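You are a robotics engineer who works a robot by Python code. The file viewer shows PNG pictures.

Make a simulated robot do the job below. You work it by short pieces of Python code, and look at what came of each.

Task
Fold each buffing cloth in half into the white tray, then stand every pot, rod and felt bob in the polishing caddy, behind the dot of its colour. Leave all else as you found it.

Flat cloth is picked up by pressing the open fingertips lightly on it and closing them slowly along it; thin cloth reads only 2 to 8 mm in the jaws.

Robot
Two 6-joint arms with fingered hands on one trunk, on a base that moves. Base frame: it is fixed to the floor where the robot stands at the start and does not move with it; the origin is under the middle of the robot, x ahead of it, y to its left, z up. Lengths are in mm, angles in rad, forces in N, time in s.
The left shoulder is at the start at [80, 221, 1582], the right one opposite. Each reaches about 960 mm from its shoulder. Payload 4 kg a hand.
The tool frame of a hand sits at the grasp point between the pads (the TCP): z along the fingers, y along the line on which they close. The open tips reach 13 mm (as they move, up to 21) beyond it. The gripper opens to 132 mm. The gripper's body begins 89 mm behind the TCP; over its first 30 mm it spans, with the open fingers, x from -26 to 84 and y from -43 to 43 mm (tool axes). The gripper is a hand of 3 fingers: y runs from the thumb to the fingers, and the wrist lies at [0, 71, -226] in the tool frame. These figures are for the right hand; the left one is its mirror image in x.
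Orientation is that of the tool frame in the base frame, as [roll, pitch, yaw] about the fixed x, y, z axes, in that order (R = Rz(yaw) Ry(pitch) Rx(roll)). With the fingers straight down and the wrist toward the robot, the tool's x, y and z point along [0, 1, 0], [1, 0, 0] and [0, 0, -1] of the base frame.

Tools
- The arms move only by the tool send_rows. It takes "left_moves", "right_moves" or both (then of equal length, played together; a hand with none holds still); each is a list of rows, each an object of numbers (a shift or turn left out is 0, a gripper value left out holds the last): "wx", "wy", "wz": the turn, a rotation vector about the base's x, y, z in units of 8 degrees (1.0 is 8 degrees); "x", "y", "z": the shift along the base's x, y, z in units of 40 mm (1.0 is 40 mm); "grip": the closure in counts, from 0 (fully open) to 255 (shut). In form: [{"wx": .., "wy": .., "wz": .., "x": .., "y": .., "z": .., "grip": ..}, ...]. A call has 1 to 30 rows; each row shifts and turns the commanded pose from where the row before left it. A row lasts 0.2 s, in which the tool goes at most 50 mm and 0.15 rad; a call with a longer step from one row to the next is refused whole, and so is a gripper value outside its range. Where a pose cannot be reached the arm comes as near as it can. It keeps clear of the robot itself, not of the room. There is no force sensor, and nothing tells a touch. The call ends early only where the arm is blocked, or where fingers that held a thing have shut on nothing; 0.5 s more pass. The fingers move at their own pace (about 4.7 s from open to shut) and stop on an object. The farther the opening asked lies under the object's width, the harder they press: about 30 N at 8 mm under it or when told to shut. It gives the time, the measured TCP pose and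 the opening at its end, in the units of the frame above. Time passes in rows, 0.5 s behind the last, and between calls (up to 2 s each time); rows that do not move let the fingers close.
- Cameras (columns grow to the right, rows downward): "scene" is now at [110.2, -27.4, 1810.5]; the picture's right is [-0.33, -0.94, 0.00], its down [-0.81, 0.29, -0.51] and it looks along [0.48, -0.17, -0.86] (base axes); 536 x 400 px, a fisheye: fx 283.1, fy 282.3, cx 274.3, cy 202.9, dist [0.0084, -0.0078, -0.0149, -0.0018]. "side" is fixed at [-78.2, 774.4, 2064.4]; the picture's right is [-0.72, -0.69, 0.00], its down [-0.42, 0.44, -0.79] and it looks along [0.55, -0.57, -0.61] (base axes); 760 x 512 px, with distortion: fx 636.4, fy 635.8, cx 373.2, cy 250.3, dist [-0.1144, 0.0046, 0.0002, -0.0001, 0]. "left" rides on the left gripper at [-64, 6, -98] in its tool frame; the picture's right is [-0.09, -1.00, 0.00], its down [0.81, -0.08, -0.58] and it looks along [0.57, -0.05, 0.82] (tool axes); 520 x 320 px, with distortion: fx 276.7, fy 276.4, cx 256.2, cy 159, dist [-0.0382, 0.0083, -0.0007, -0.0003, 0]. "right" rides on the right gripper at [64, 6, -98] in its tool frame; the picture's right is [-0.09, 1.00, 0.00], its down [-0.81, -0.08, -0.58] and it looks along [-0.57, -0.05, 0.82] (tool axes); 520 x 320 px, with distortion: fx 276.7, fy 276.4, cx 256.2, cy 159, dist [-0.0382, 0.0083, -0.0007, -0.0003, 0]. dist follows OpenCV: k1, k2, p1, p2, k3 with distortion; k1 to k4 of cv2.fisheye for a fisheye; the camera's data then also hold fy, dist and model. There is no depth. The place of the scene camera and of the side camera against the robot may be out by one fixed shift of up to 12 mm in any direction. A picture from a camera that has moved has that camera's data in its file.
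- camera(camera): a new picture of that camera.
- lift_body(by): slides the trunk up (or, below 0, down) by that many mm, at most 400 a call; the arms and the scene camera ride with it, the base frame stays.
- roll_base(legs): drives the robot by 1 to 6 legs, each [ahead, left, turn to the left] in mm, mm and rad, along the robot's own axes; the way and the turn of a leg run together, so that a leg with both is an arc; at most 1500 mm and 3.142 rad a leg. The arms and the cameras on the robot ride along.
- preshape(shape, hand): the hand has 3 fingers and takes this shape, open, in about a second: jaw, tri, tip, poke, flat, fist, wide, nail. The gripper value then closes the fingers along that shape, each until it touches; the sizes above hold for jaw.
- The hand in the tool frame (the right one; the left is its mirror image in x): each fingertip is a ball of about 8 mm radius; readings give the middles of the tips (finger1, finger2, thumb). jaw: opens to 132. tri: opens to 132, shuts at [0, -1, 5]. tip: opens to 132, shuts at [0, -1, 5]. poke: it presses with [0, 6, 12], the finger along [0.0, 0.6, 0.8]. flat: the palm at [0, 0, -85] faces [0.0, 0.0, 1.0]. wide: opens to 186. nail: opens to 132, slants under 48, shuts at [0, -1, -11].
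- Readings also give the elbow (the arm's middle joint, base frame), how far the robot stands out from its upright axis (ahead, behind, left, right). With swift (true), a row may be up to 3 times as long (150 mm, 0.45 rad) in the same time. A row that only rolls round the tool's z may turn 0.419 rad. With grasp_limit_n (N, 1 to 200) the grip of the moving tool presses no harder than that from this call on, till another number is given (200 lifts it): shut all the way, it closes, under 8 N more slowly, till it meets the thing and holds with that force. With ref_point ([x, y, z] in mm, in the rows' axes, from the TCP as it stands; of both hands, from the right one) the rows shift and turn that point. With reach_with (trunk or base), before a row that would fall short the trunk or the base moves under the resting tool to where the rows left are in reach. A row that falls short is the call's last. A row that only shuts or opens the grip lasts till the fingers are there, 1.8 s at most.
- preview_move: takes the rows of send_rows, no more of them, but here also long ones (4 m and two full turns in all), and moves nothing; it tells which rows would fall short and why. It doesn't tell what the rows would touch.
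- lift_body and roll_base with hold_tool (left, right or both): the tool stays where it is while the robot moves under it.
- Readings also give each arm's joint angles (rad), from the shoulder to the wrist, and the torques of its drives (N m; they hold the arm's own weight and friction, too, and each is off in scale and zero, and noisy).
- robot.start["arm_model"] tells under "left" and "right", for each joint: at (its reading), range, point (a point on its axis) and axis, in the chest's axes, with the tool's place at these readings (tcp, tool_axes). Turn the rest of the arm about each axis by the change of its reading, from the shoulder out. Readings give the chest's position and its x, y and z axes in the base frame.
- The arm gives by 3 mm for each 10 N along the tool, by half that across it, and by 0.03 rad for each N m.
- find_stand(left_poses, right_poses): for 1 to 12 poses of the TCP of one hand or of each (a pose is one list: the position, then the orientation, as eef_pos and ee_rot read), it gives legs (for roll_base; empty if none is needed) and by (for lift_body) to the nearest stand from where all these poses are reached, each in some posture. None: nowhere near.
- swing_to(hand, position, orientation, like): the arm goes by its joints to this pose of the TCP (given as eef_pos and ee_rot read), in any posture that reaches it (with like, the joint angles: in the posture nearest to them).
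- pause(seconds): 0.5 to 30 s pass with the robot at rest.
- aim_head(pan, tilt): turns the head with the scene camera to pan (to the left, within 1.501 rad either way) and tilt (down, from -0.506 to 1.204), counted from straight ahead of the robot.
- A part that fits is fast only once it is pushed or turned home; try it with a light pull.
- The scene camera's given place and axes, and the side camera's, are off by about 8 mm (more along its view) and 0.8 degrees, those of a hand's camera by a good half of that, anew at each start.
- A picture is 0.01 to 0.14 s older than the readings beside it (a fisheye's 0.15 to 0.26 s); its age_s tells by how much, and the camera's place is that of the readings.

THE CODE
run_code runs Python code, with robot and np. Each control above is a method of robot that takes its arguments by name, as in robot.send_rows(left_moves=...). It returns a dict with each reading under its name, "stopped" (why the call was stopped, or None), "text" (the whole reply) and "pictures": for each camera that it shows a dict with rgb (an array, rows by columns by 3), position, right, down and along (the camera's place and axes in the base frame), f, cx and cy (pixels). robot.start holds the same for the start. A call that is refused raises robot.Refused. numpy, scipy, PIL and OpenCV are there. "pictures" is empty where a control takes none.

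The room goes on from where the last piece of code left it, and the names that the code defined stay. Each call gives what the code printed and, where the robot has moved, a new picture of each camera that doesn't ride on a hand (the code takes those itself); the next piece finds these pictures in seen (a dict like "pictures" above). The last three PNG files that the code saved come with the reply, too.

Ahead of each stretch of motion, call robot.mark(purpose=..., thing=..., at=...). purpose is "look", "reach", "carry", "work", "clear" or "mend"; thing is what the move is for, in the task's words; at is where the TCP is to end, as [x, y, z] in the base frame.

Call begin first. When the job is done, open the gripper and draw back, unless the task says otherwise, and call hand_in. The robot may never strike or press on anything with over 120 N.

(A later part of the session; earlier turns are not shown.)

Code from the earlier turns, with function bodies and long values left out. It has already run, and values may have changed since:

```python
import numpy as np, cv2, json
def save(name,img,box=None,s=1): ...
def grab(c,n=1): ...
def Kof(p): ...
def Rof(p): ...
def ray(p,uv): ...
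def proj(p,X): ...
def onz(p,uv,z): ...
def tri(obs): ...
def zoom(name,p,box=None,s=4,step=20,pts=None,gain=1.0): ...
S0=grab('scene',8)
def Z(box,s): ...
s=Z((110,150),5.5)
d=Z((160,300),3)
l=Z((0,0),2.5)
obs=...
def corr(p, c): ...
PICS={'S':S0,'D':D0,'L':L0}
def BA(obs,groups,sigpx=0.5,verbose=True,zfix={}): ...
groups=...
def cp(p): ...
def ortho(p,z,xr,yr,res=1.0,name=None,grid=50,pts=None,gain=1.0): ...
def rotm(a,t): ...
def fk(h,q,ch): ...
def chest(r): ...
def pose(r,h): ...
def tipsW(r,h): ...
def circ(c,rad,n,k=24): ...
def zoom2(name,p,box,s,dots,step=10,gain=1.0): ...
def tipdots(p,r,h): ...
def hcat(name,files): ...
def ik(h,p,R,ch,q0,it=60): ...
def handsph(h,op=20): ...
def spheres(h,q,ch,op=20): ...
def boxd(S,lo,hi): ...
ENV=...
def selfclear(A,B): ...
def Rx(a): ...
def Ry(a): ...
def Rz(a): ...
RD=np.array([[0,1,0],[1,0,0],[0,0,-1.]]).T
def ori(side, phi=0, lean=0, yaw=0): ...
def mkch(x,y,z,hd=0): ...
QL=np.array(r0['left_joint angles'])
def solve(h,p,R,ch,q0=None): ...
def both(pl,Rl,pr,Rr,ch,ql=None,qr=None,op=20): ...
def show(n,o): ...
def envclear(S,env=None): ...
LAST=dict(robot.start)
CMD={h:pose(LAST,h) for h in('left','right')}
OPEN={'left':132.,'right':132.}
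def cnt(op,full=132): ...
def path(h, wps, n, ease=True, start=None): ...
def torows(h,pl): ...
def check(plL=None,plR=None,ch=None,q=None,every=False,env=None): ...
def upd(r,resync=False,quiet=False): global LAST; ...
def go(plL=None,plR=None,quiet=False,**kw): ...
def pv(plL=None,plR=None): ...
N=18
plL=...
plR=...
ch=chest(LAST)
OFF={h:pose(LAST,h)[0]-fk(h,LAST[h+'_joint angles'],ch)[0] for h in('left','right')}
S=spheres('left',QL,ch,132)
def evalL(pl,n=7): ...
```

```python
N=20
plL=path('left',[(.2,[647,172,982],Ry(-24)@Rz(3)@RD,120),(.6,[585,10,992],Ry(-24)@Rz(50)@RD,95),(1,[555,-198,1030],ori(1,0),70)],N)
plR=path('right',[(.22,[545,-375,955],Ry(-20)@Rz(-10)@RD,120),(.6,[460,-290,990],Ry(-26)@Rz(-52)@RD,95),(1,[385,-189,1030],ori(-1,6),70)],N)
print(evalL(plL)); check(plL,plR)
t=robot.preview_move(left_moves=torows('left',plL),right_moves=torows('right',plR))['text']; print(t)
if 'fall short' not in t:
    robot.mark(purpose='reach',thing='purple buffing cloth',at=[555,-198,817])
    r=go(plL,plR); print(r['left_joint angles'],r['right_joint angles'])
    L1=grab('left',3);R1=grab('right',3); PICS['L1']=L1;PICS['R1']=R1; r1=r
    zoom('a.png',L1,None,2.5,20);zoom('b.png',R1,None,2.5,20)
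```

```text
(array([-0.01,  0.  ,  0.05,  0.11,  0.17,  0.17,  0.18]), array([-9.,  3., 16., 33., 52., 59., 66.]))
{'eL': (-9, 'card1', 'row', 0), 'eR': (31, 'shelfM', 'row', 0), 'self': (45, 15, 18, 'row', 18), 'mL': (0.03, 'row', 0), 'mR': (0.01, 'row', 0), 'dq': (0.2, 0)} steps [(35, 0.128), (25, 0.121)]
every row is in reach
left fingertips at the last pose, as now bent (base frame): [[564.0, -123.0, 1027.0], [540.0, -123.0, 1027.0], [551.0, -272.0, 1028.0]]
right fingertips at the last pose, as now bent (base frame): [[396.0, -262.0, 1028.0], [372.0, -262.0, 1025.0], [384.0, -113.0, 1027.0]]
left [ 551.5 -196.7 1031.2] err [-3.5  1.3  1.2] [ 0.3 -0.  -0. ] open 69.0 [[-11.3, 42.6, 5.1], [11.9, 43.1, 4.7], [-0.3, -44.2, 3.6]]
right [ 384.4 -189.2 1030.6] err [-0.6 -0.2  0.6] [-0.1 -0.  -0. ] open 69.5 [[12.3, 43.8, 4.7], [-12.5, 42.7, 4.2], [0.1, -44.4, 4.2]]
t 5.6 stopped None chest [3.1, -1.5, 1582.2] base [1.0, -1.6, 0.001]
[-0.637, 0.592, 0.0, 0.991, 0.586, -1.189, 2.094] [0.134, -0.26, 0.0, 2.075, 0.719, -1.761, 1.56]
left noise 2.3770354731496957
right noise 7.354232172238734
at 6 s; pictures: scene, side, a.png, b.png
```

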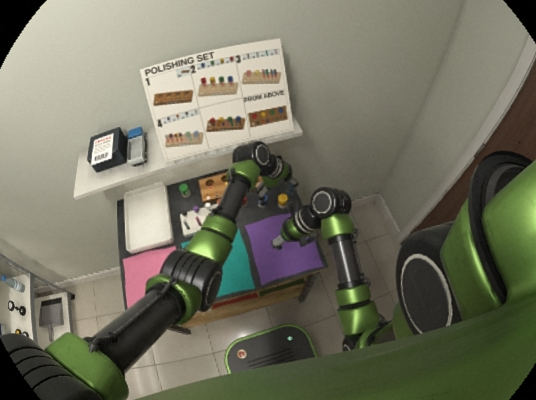

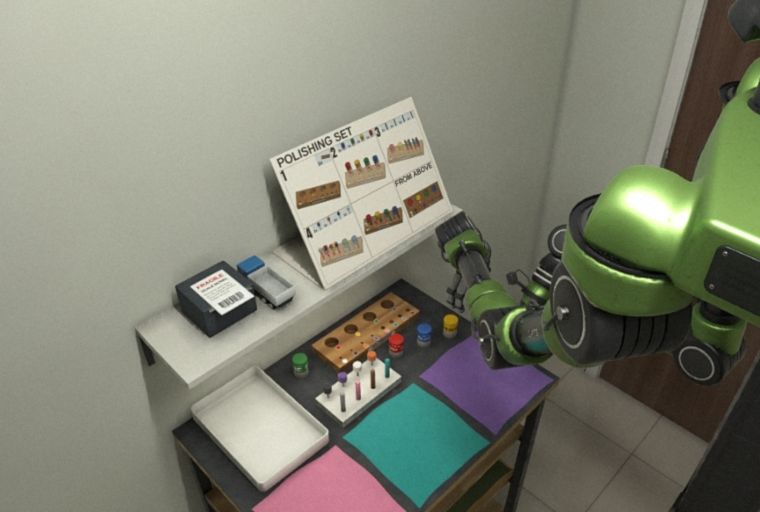

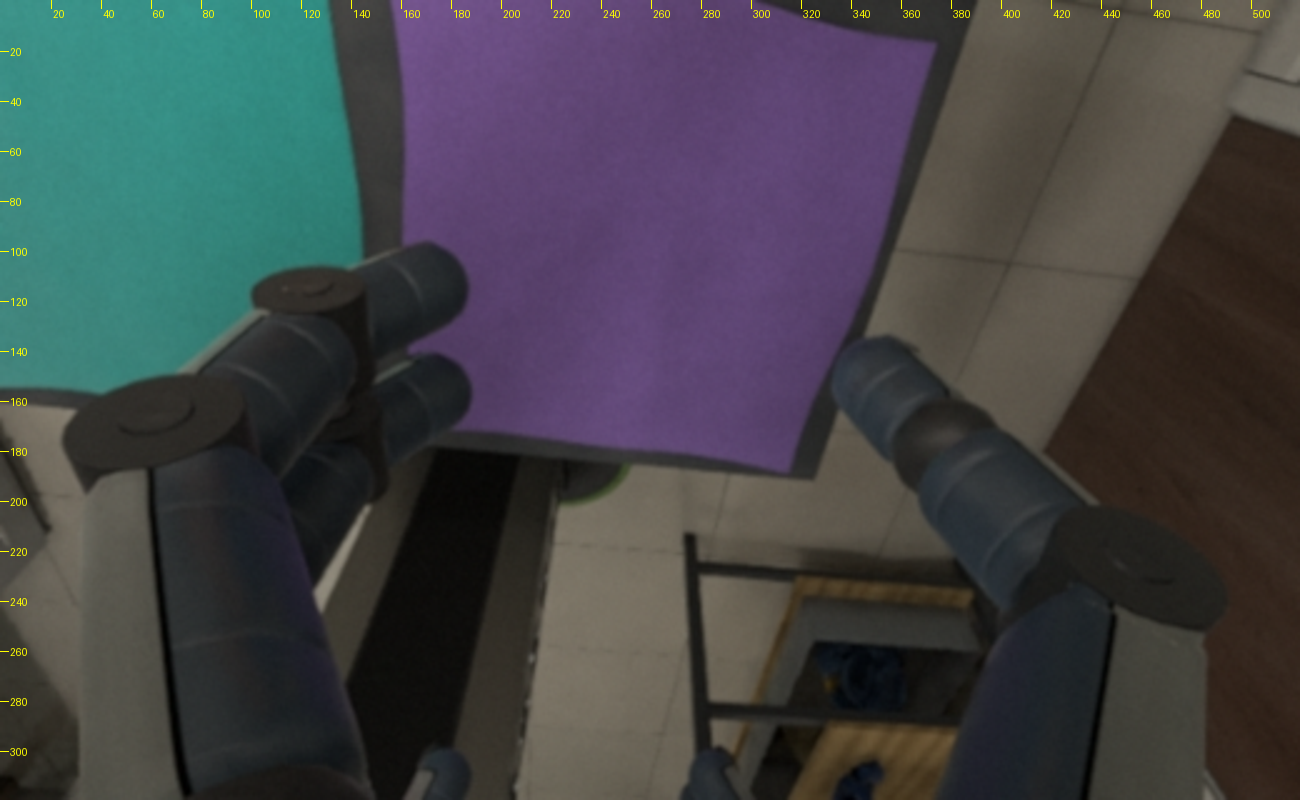

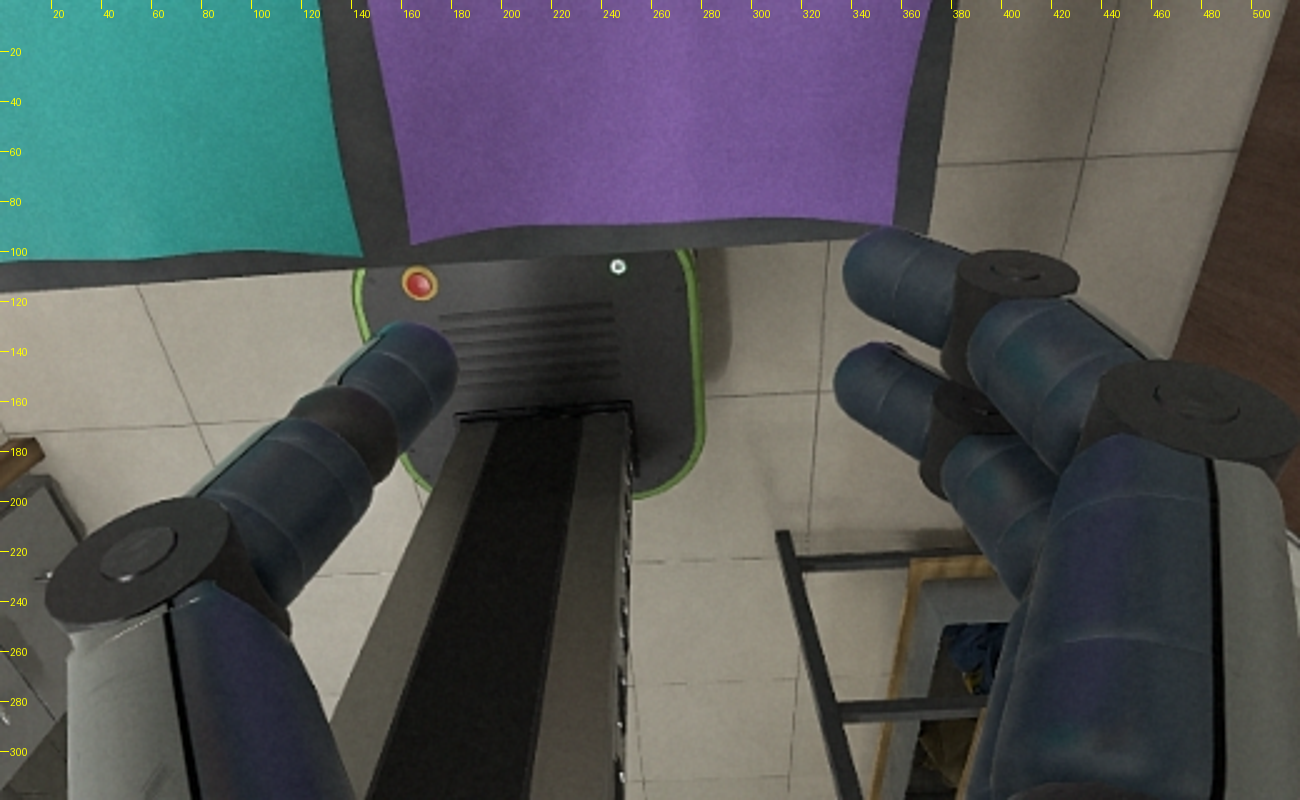

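```python
upd(LAST,resync=True,quiet=True)
S1=grab('scene',6);D1=grab('side',8);PICS['S1']=S1;PICS['D1']=D1
obs['purFR']['L1']=l(937,42); obs['purNR']['L1']=l(790,473)
obs['purNL']['R1']=l(411,246); obs['tealNR']['R1']=l(363,257); obs['purNR']['R1']=l(891,226)
obs['tabNR']={'L1':l(814,480),'S':s(1200,641),'D':d(1198,237)}
groups['table'].append('tabNR')
X=BA(obs,groups)
zoom('a.png',D1,(300,280,470,400),7.5,10,gain=1.2)
```

```text
scene noise 1.655713822806272
side noise 2.3383908071951844
scene [ 3.7  6.8 -3.7] [-0.71  0.15 -0.08] sd [5.5 6.3 5.1] [0.32 0.28 0.23]
side [-2.5  4.7  3.5] [-0.43 -0.23  0.22] sd [6.1 6.4 7.4] [0.23 0.21 0.21]
left [-0.7 -1.7 -3.2] [ 0.09 -0.25  0.01] sd [1.8 2.1 2.8] [0.24 0.25 0.22]
right [ 1.3  0.6 -0.3] [-0.05  0.13 -0.02] sd [2.2 2.2 3.1] [0.3  0.3  0.25]
z {'table': np.float64(793.7), 'rack': np.float64(813.8), 'cad': np.float64(821.4), 'pot': np.float64(849.6), 'bob': np.float64(855.2), 'rod': np.float64(875.2)} [3.8 4.2 4.8 4.6 4.8 4. ]
pinkFR [601.9 211.5 793.5] [1.7 1.7 3.9] {'S': (-0.3, 0.1), 'D': (-0.0, -0.2), 'L': (0.1, -0.0)}
pinkFL [611.5 453.2 793.4] [2.3 2.9 3.9] {'S': (0.2, 0.2), 'D': (0.1, -0.2), 'L': (-0.1, 0.3)}
pinkNR [348.6 225.2 793.9] [2.8 2.2 3.9] {'S': (0.2, 0.4), 'L': (-0.1, -0.0)}
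pinkNL [357.3 467.5 793.7] [3.7 4.2 3.9] {'S': (-0.0, 0.0)}
tealFL [605.4 186.5 793.8] [1.6 1.6 3.9] {'S': (0.0, 0.2), 'D': (-0.4, 0.1), 'L': (0.1, -0.2)}
tealNL [352.3 199.6 793.7] [2.6 2.1 3.8] {'S': (-0.1, -0.4), 'D': (0.0, 0.2), 'L': (0.0, -0.1)}
tealFR [593.6 -55.3 793.7] [1.8 1.6 3.9] {'S': (-0.1, -0.1), 'D': (0.1, 0.0)}
tealNR [342.  -41.4 793.6] [2.4 1.8 3.8] {'S': (-0.0, -0.3), 'D': (-0.0, 0.0), 'R1': (0.0, 0.1)}
purFL [598.7 -81.6 793.7] [1.8 1.6 3.9] {'S': (0.0, 0.2), 'D': (-0.1, -0.1)}
purFR [ 586.9 -321.8  793.8] [1.5 1.8 3.9] {'S': (-0.5, -0.1), 'D': (0.3, 0.3), 'L1': (0.1, -0.0)}
purNR [ 334.3 -309.7  793.9] [2.6 2.2 3.9] {'S': (0.1, 0.7), 'D': (-0.2, 0.0), 'L1': (0.1, -0.1), 'R1': (0.0, -0.0)}
purNL [345.6 -67.8 793.8] [2.4 1.8 3.8] {'S': (0.2, -0.2), 'D': (0.0, 0.3), 'R1': (0.0, -0.1)}
rackNL [624.5 165.2 813.8] [1.5 1.5 4.1] {'S': (0.0, -0.3), 'D': (-0.2, 0.2), 'L': (0.1, -0.1)}
rackFL [726.1 162.9 813.7] [1.6 1.5 4.2] {'S': (-0.0, -0.2), 'D': (0.0, -0.1), 'L': (0.0, 0.0)}
rackNR [619.2 -37.7 813.8] [1.8 1.6 4.2] {'S': (-0.0, -0.0), 'D': (0.0, 0.0)}
cadFL [860.8  53.4 821.4] [2.7 1.9 4.9] {'S': (0.2, 0.1), 'D': (-0.1, 0.0)}
greytop [650.  138.  875.2] [1.4 1.4 4. ] {'D': (0.3, -0.1), 'L': (-0.1, 0.1)}
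green [827.1 119.3 849.6] [2.6 1.9 4.6] {'S': (-0.2, -0.2), 'D': (0.1, 0.0)}
red [ 696.7 -100.9  849.6] [2.2 1.9 4.6] {'S': (-0.1, -0.1), 'D': (0.0, 0.0)}
blue [ 668.6 -180.9  849.6] [2.2 2.1 4.6] {'S': (0.0, -0.1), 'D': (0.0, 0.1)}
yellow [ 639.4 -257.6  849.7] [2.3 2.4 4.6] {'S': (0.2, 0.0), 'D': (-0.1, 0.1)}
ydot [801.2 -61.8 821.3] [2.5 1.9 4.9] {'S': (-0.1, 0.0), 'D': (0.0, -0.1)}
pdot [ 752.5 -126.3  821.4] [2.3 2.  4.9] {'S': (0.0, 0.0), 'D': (-0.0, -0.0)}
w2 [828.6 -62.8 821.3] [2.5 1.9 4.9] {'S': (-0.1, 0.0), 'D': (0.1, -0.1)}
w3 [ 825.9 -132.5  821.4] [2.5 2.1 4.9] {'S': (0.1, 0.0), 'D': (-0.1, 0.0)}
whitebob [704.1  36.8 855.2] [2.4 1.9 4.8] {'S': (0.1, 0.1), 'D': (-0.1, -0.0)}
orangebob [702.3 -13.7 855.2] [2.3 1.9 4.8] {'S': (-0.0, 0.1), 'D': (0.0, -0.1)}
tealrod [647.4 -13.1 875.3] [1.9 1.6 4.1] {'S': (0.1, -0.2), 'D': (0.0, 0.2)}
tabNR [ 328.7 -326.2  793.3] [2.7 2.3 3.9] {'L1': (-0.3, 0.1), 'S': (0.2, 0.1), 'D': (-0.0, -0.9)}
at 6 s; pictures: a.png
```

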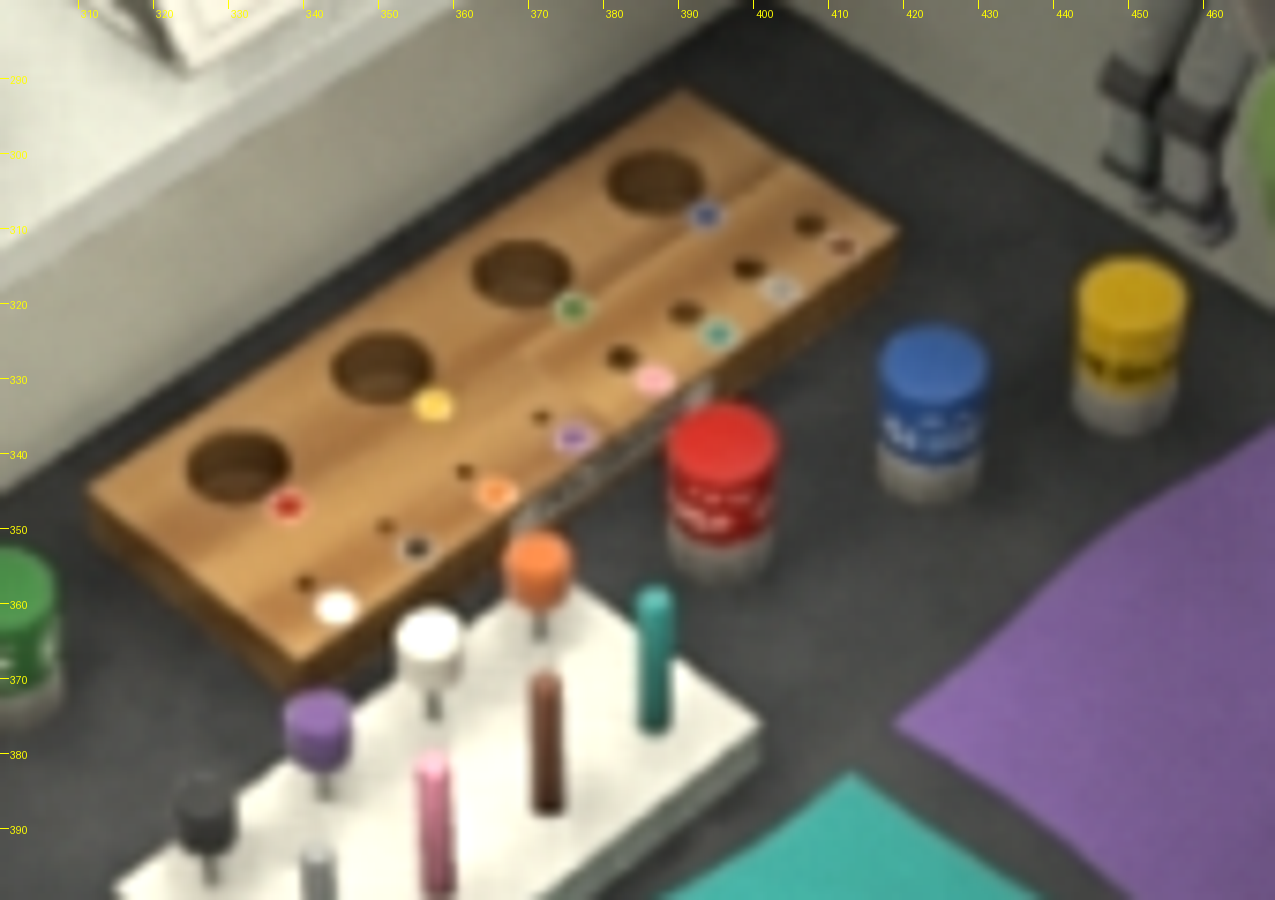

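```python
robot.mark(purpose='reach',thing='purple buffing cloth',at=[552,-197,807])
r=upd(robot.lift_body(by=-180),resync=True)
L2=grab('left',3);R2=grab('right',3); PICS['L2']=L2;PICS['R2']=R2; r2=r
names=['purFL','purFR','purNL','purNR','tealNR','tealFR','tabNR']
zoom('a.png',L2,None,2.5,20,pts=proj(cp(L2),[X[k] for k in names]),gain=1.3);zoom('b.png',R2,None,2.5,20,pts=proj(cp(R2),[X[k] for k in('purNL','purNR','tealNR','tabNR')]))
```

```text
left [ 551.3 -196.7  852.6] err [0. 0. 0.] [0. 0. 0.] open 69.0 [[-11.3, 42.6, 5.1], [11.9, 43.1, 4.7], [-0.3, -44.2, 3.6]]
right [ 385.1 -189.   851.8] err [0. 0. 0.] [0. 0. 0.] open 69.5 [[12.3, 43.8, 4.7], [-12.5, 42.7, 4.2], [0.1, -44.4, 4.2]]
t 8.3 stopped None chest [2.9, -1.4, 1402.6] base [1.0, -1.6, 0.001]
left noise 2.3418398753976675
right noise 4.749215281181218
at 8 s; pictures: scene, side, a.png, b.png
```

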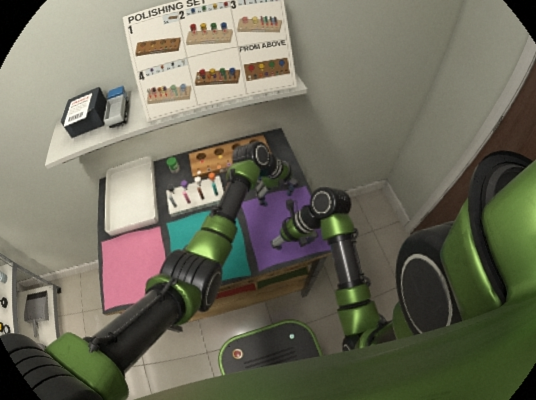

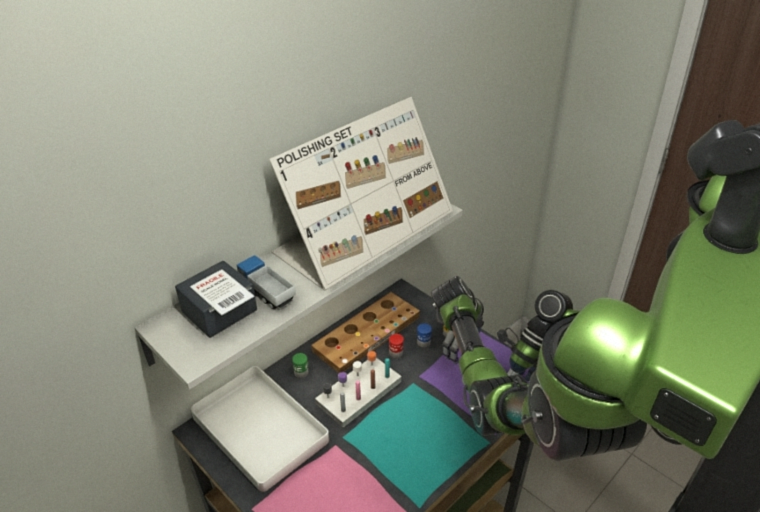

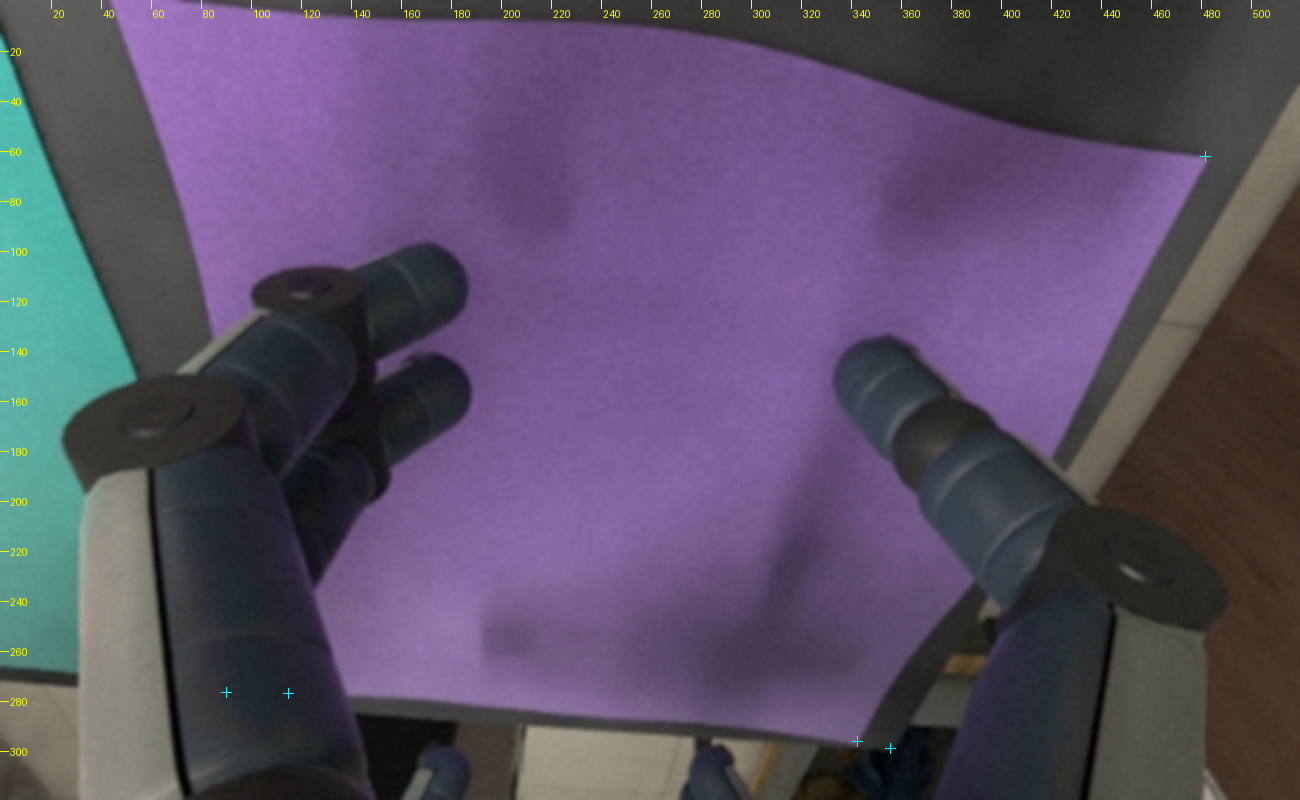

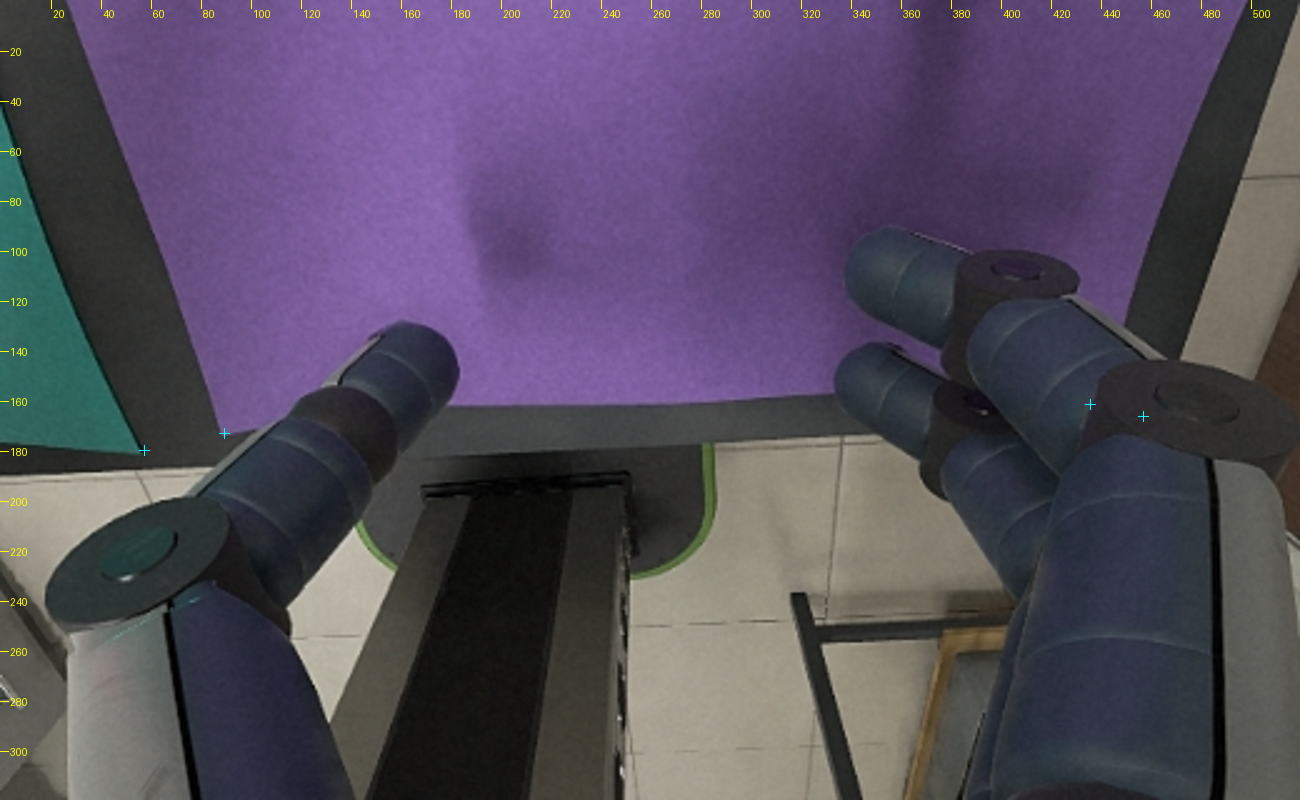

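```python
obs['purFR']['L2']=l(1208,157); obs['purNR']['L2']=l(859,743)
obs['purNL']['R2']=l(222,434); obs['tealNR']['R2']=l(145,453)
X=BA(obs,groups,verbose=True)
def clothmask(im,col):
    hsv=cv2.cvtColor(im,cv2.COLOR_RGB2HSV); H=hsv[...,0].astype(int);Sa=hsv[...,1]
    lo,hi={'purple':(125,152),'teal':(75,95),'pink':(160,180)}[col]
    return (H>=lo)&(H<=hi)&(Sa>55)
im=ortho(S0,794,(300,650),(-380,550),1.0)
for col in('purple','teal','pink'):
    m=clothmask(im,col).astype(np.uint8); n,lab,st,_=cv2.connectedComponentsWithStats(m); m=lab==1+st[1:,4].argmax()
    for x in(360,385,410,470,530,555,580):
        j=np.where(m[650-x])[0]; print(col,x,550-j.min(),550-j.max(),'mid',550-j.mean().round(1))
    j=int(np.where(m)[1].mean()); i=np.where(m[:,j])[0]; print('x range',650-i.max(),650-i.min())
```

```text
scene [ 3.5  6.2 -2.6] [-0.7   0.15 -0.08] sd [5.5 6.1 4.4] [0.32 0.27 0.22]
side [-2.4  4.5  5.8] [-0.42 -0.23  0.21] sd [6.  6.2 5.6] [0.22 0.2  0.21]
left [-1.2 -1.8 -3.5] [ 0.08 -0.2   0.05] sd [1.4 1.7 2.5] [0.13 0.19 0.2 ]
right [ 1.4 -0.  -1.1] [-0.09  0.1  -0.02] sd [2.1 1.7 2.7] [0.2  0.25 0.24]
z {'table': np.float64(795.0), 'rack': np.float64(815.1), 'cad': np.float64(822.7), 'pot': np.float64(850.9), 'bob': np.float64(856.5), 'rod': np.float64(876.4)} [2.8 3.2 4.1 3.9 4.1 3.3]
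pinkFR [602.2 211.  794.9] [1.5 1.4 2.9] {'S': (-0.3, 0.1), 'D': (-0.1, -0.2), 'L': (0.1, -0.0)}
pinkFL [611.7 452.2 794.7] [2.1 2.1 2.9] {'S': (0.2, 0.2), 'D': (0.2, -0.2), 'L': (-0.1, 0.4)}
pinkNR [349.4 224.7 795.2] [2.1 2.  2.9] {'S': (0.2, 0.4), 'L': (-0.1, -0.0)}
pinkNL [358.  466.4 795. ] [3.3 3.6 2.9] {'S': (0.0, -0.0)}
tealFL [605.8 186.  795.1] [1.4 1.3 2.9] {'S': (0.0, 0.2), 'D': (-0.4, 0.1), 'L': (0.1, -0.2)}
tealNL [353.1 199.1 795.1] [1.9 1.9 2.9] {'S': (-0.1, -0.4), 'D': (-0.0, 0.2), 'L': (0.1, -0.1)}
tealFR [593.9 -55.4 795. ] [1.6 1.6 2.9] {'S': (-0.1, -0.1), 'D': (0.1, 0.0)}
tealNR [342.5 -41.8 794.9] [1.7 1.8 2.8] {'S': (0.1, -0.2), 'D': (0.2, 0.0), 'R1': (0.2, 0.4), 'R2': (-0.2, -0.2)}
purFL [599.1 -81.6 795. ] [1.6 1.6 2.9] {'S': (0.0, 0.2), 'D': (-0.1, -0.1)}
purFR [ 587.2 -321.3  795.1] [1.3 1.5 2.9] {'S': (-0.5, -0.0), 'D': (0.3, 0.4), 'L1': (0.1, -0.0), 'L2': (0.0, -0.0)}
purNR [ 335.2 -309.3  795.3] [1.8 1.8 2.8] {'S': (0.1, 0.7), 'D': (-0.2, 0.0), 'L1': (0.2, -0.1), 'R1': (0.1, -0.0), 'L2': (-0.1, -0.1)}
purNL [346.7 -67.7 795.2] [1.7 1.7 2.9] {'S': (0.1, -0.2), 'D': (-0.1, 0.2), 'R1': (-0.3, -0.2), 'R2': (0.2, 0.1)}
rackNL [624.8 164.8 815.2] [1.4 1.3 3.2] {'S': (0.0, -0.3), 'D': (-0.2, 0.2), 'L': (0.1, -0.1)}
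rackFL [726.  162.5 815. ] [1.5 1.2 3.3] {'S': (-0.0, -0.2), 'D': (0.1, -0.1), 'L': (0.0, 0.0)}
rackNR [619.5 -37.8 815.1] [1.7 1.6 3.3] {'S': (-0.0, -0.0), 'D': (0.0, 0.0)}
cadFL [860.7  53.2 822.8] [2.7 1.8 4.1] {'S': (0.2, 0.1), 'D': (-0.1, 0.0)}
greytop [650.3 137.7 876.4] [1.3 1.2 3.3] {'D': (0.3, -0.1), 'L': (-0.1, 0.1)}
green [827.  119.  850.9] [2.6 1.8 3.9] {'S': (-0.2, -0.2), 'D': (0.1, 0.0)}
red [ 696.8 -100.9  850.9] [2.1 1.9 3.9] {'S': (-0.1, -0.1), 'D': (0.0, 0.0)}
blue [ 668.8 -180.7  850.9] [2.1 2.1 3.9] {'S': (0.0, -0.1), 'D': (0.0, 0.1)}
yellow [ 639.7 -257.3  850.9] [2.2 2.3 3.9] {'S': (0.2, 0.0), 'D': (-0.1, 0.1)}
ydot [801.2 -61.8 822.7] [2.4 1.9 4.1] {'S': (-0.1, 0.0), 'D': (0.0, -0.1)}
pdot [ 752.6 -126.2  822.7] [2.3 2.  4.1] {'S': (0.0, 0.0), 'D': (-0.0, -0.0)}
w2 [828.5 -62.8 822.7] [2.5 1.9 4.1] {'S': (-0.1, 0.0), 'D': (0.1, -0.1)}
w3 [ 825.9 -132.4  822.7] [2.5 2.  4.1] {'S': (0.1, 0.0), 'D': (-0.1, 0.0)}
whitebob [704.3  36.6 856.5] [2.3 1.8 4.1] {'S': (0.1, 0.1), 'D': (-0.1, -0.0)}
orangebob [702.4 -13.8 856.5] [2.3 1.9 4.1] {'S': (-0.0, 0.1), 'D': (0.0, -0.1)}
tealrod [647.6 -13.2 876.5] [1.8 1.6 3.4] {'S': (0.1, -0.2), 'D': (0.0, 0.2)}
tabNR [ 329.6 -325.7  794.6] [1.9 2.  2.9] {'L1': (-0.3, 0.2), 'S': (0.2, 0.1), 'D': (-0.0, -0.9)}
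purple 360 -68 -312 mid -190.0
purple 385 -70 -313 mid -191.5
purple 410 -71 -316 mid -193.5
purple 470 -74 -324 mid -199.0
purple 530 -81 -323 mid -202.0
purple 555 -82 -322 mid -202.0
purple 580 -81 -323 mid -202.0
x range 345 604
teal 360 202 -46 mid 78.0
teal 385 200 -48 mid 76.0
teal 410 199 -50 mid 74.5
teal 470 196 -59 mid 68.5
teal 530 189 -59 mid 65.0
teal 555 188 -58 mid 65.0
teal 580 189 -59 mid 65.0
x range 348 613
pink 360 469 221 mid 345.0
pink 385 467 220 mid 343.5
pink 410 466 218 mid 342.0
pink 470 464 207 mid 335.5
pink 530 457 207 mid 332.0
pink 555 455 207 mid 331.0
pink 580 455 208 mid 331.5
x range 355 619
at 8 s; pictures: none, as the robot has not moved
```

```python
def lin(h,p,R=None,op=None,n=4,ease=True): return path(h,[(1,p,R,op)],n,ease)
RL=ori(1,yaw=-3);RR=ori(-1,yaw=-3)
plL=path('left',[(.6,[548,-201,818],RL,None),(1,[548,-201,807],RL,None)],6)
plR=path('right',[(.6,[381,-191,818],RR,None),(1,[381,-191,807],RR,None)],6)
check(plL,plR)
tq0=(LAST['left_joint torques'],LAST['right_joint torques'])
r=go(plL,plR); print(tq0,r['left_joint torques'],r['right_joint torques'])
def hands(gain=1.3,s=1.4,name='a.png'):
    global HL,HR
    HL=grab('left');HR=grab('right')
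    zoom('h1.png',HL,None,s,40,gain=gain);zoom('h2.png',HR,None,s,40,gain=gain); hcat(name,['h1.png','h2.png'])
hands()
```

```text
{'eL': (79, 'tab', 'row', 5), 'eR': (79, 'tab', 'row', 5), 'self': (35, 15, 18, 'row', 3), 'mL': (0.71, 'row', 5), 'mR': (0.25, 'row', 0), 'dq': (0.07, 0)} steps [(11, 0.018), (11, 0.04)]
left [ 548.1 -201.9  813.9] err [ 0.1 -0.9  6.9] [ 0.4 -0.4  0.4] open 69.2 [[-12.2, 43.0, 5.3], [12.4, 44.4, 5.1], [-0.3, -44.2, 3.6]]
right [ 380.6 -190.7  814.4] err [-0.4  0.3  7.4] [-0.2 -0.2  0.1] open 69.0 [[12.3, 43.8, 4.7], [-12.5, 42.7, 4.2], [0.1, -44.4, 4.2]]
t 10.2 stopped None chest [-1.6, 0.2, 1402.9] base [0.9, -1.6, 0.001]
([-0.57, 23.44, -0.47, 7.54, 0.25, 0.35, 0.06], [-0.57, 3.38, 1.55, 5.35, 0.34, 0.33, 0.14]) [0.48, 15.16, -0.67, 2.97, -0.48, 0.53, -0.32] [-0.93, -1.47, 1.33, -0.78, -0.61, 0.23, 0.05]
at 10 s; pictures: scene, side, a.png
```

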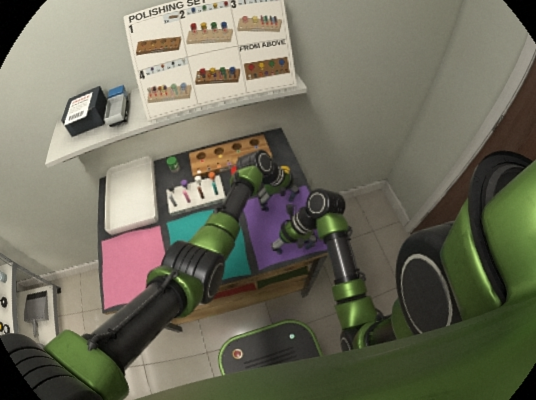

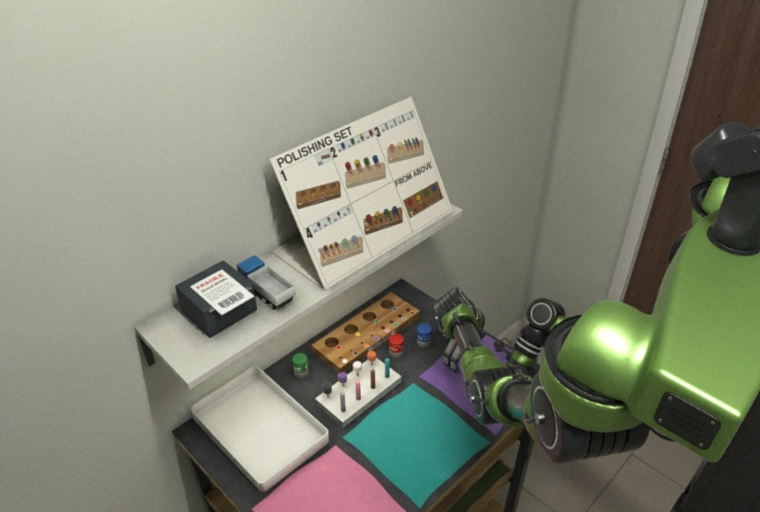

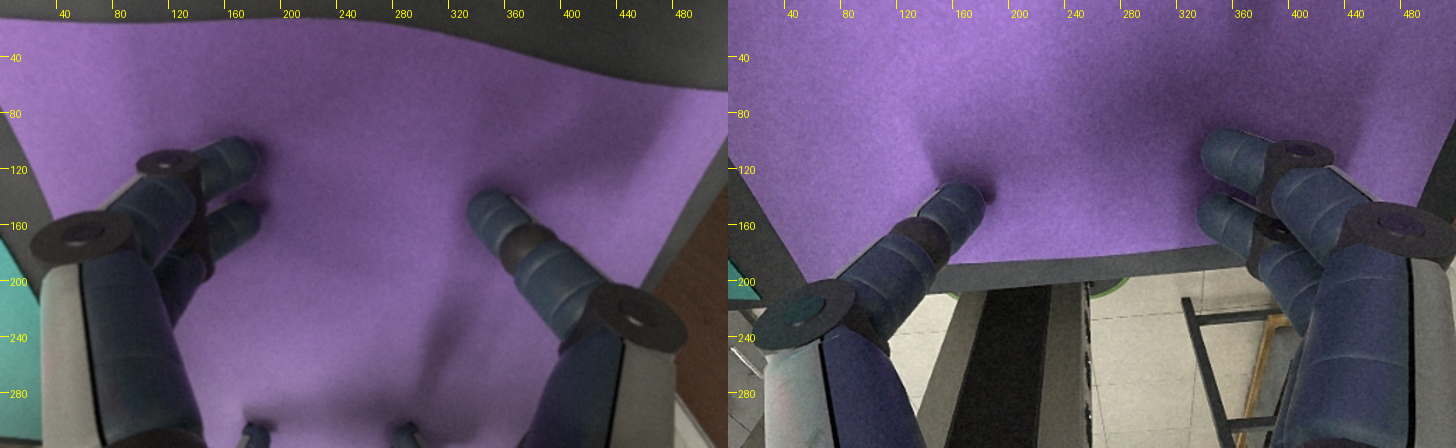

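```python
print(robot.preview_move(left_moves=[{'z':0.0}],right_moves=[{'z':0.0}])['text'])
print(tipsW(LAST,'left').round(1),tipsW(LAST,'right').round(1)); print(LAST['text'])
```

```text
every row is in reach
left fingertips at the last pose, as now bent (base frame): [[562.0, -159.0, 801.0], [539.0, -157.0, 801.0], [546.0, -245.0, 802.0]]
right fingertips at the last pose, as now bent (base frame): [[389.0, -234.0, 801.0], [365.0, -233.0, 801.0], [382.0, -146.0, 803.0]]
[[ 562.3 -159.5  809. ]
 [ 537.8 -156.9  809. ]
 [ 546.4 -246.   810. ]] [[ 390.7 -235.1  809.9]
 [ 366.  -232.7  810.3]
 [ 383.  -146.4  810. ]]
clock: 10.2
left_eef_pos: [548.1, -201.9, 813.9]
left_ee_rot: [3.135, 0.007, 3.096]
left_opening: 69.2
left_shape: jaw
left_fingertips: [[-12.2, 43.0, 5.3], [12.4, 44.4, 5.1], [-0.3, -44.2, 3.6]]
left_joint angles: [-0.644, 0.646, 0.0, 0.78, 0.635, -1.08, 1.96]
left_joint torques: [0.48, 15.16, -0.67, 2.97, -0.48, 0.53, -0.32]
left_elbow: [285.0, 67.0, 1126.0]
right_eef_pos: [380.6, -190.7, 814.4]
right_ee_rot: [3.138, -0.004, -0.051]
right_opening: 69.0
right_shape: jaw
right_fingertips: [[12.3, 43.8, 4.7], [-12.5, 42.7, 4.2], [0.1, -44.4, 4.2]]
right_joint angles: [0.133, -0.216, 0.0, 1.93, 0.703, -1.731, 1.599]
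right_joint torques: [-0.93, -1.47, 1.33, -0.78, -0.61, 0.23, 0.05]
right_elbow: [37.0, -215.0, 1029.0]
left joints allow a turn about the tool's z of: [0.349, -0.698]
right joints allow a turn about the tool's z of: [1.222, -0.349]
trunk travel left (down, up): [-655.0, 185.0]
robot x, y, heading: [0.9, -1.6, 0.001]
stands out: [640.0, 290.0, 320.0, 320.0]
chest position: [-1.6, 0.2, 1402.9]
chest axes: [[1.0, 0.0, 0.0012], [0.0, 1.0, -0.0002], [-0.0012, 0.0002, 1.0]]
head pan, tilt: [-0.339, 1.03]
at 10 s; pictures: scene, side
```

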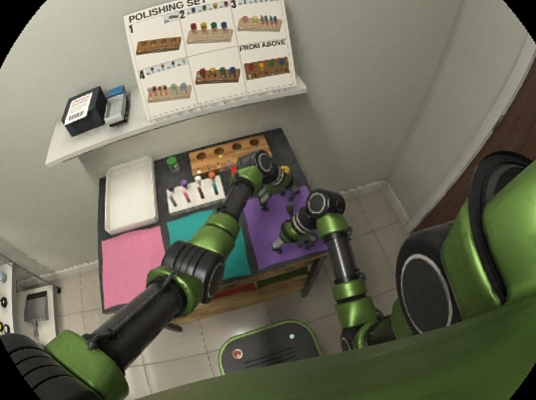

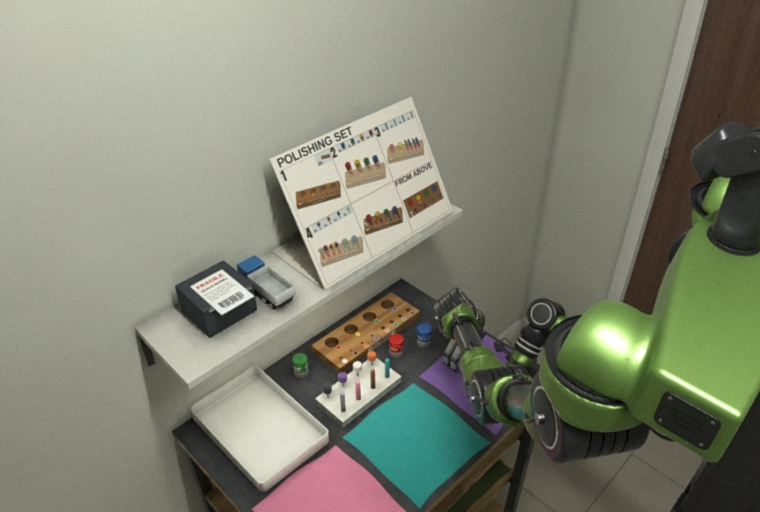

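```python
robot.mark(purpose='work',thing='purple buffing cloth',at=[548,-201,814])
rows=[{'z':5/40},{'grip':255},{'grip':255}]
r=robot.send_rows(left_moves=rows,right_moves=rows)
for h in CMD: CMD[h]=(CMD[h][0]+[0,0,5],CMD[h][1]); OPEN[h]=0.
upd(r); print(r['left_joint torques'],r['right_joint torques']); hands()
```

```text
left [ 548.2 -200.9  813.7] err [0.2 0.1 1.7] [ 0.  -0.3  0.2] open 13.0 [[-11.6, 26.0, 4.4], [11.8, 26.8, 4.1], [-0.5, 15.1, -6.0]]
right [ 379.8 -190.3  813.7] err [-1.2  0.7  1.7] [-0.   0.1  0. ] open 13.5 [[12.9, 14.2, 3.5], [-12.3, 12.6, 2.7], [-0.1, -0.8, -2.5]]
t 15.0 stopped None chest [1.5, -0.4, 1402.6] base [1.0, -1.6, 0.001]
[-0.87, 21.7, -1.05, 5.68, 0.33, 0.37, -0.01] [-0.16, 2.52, 1.29, 3.66, -0.2, 0.15, 0.1]
at 15 s; pictures: scene, side, a.png
```

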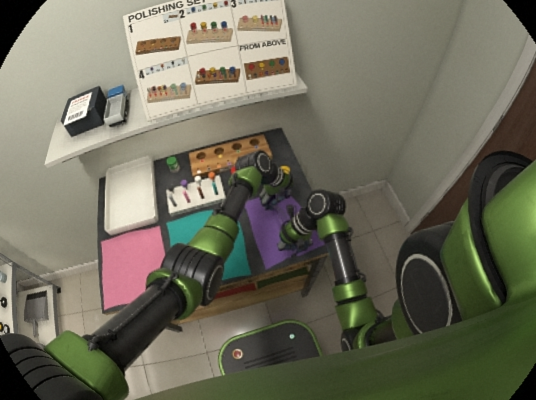

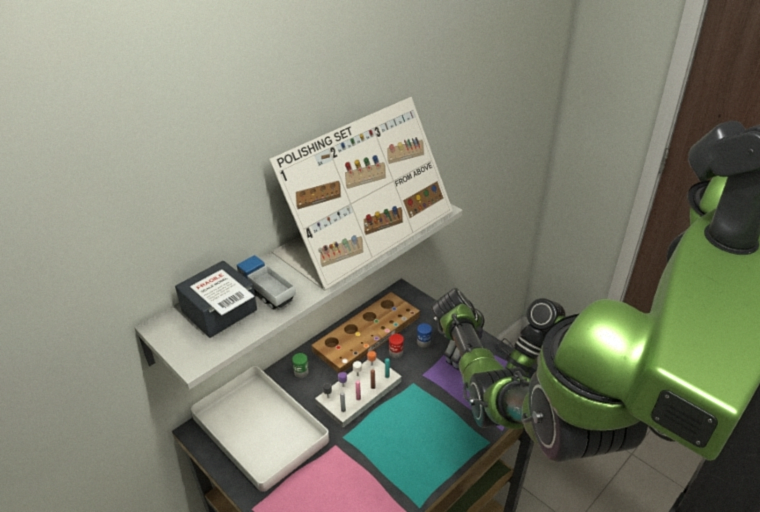

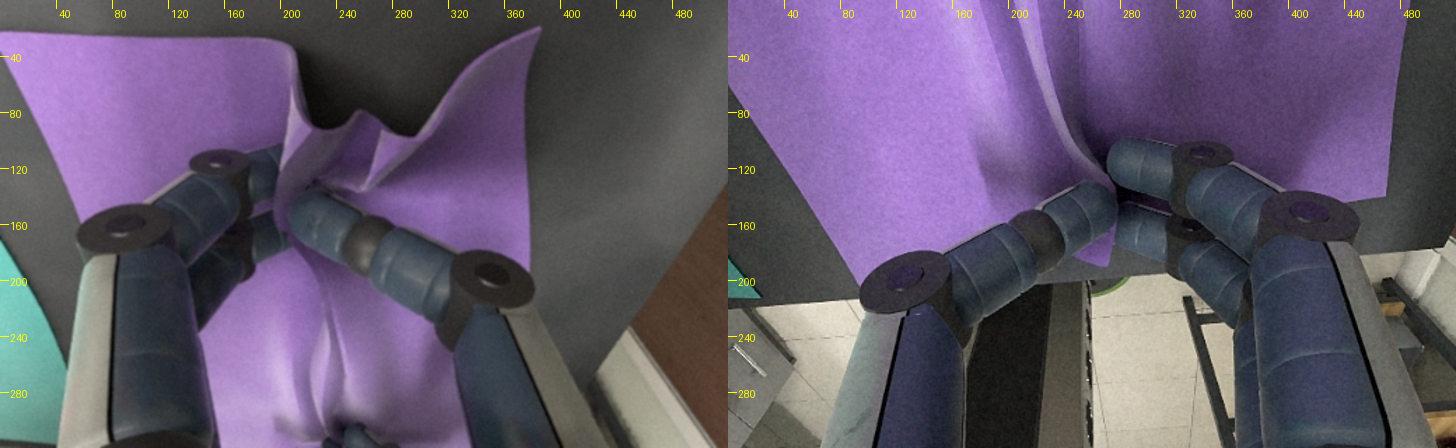

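```python
HL=grab('left',3);HR=grab('right',3)
zoom('a.png',HL,None,2.6,20,gain=1.3);zoom('b.png',HR,None,2.6,20,gain=1.3)
S=grab('scene',4);D=grab('side',4)
ortho(S,800,(300,650),(-380,0),0.6,'h1.png',gain=1.3);ortho(D,800,(300,650),(-380,0),0.6,'h2.png',gain=1.3);hcat('c.png',['h1.png','h2.png'])
for n,p,pts in(('L',HL,[(386,22),(5,24),(376,150)]),('R',HR,[(470,141),(97,203)])): print(n,onz(cp(p),pts,797).round())
```

```text
left noise 3.9004134267056587
right noise 3.7080523581449762
scene noise 1.6624421695589833
side noise 2.339452943970981
L [[ 601. -248.  797.]
 [ 594.  -98.  797.]
 [ 542. -261.  797.]]
R [[ 357. -298.  797.]
 [ 344.  -92.  797.]]
at 15 s; pictures: a.png, b.png, c.png
```

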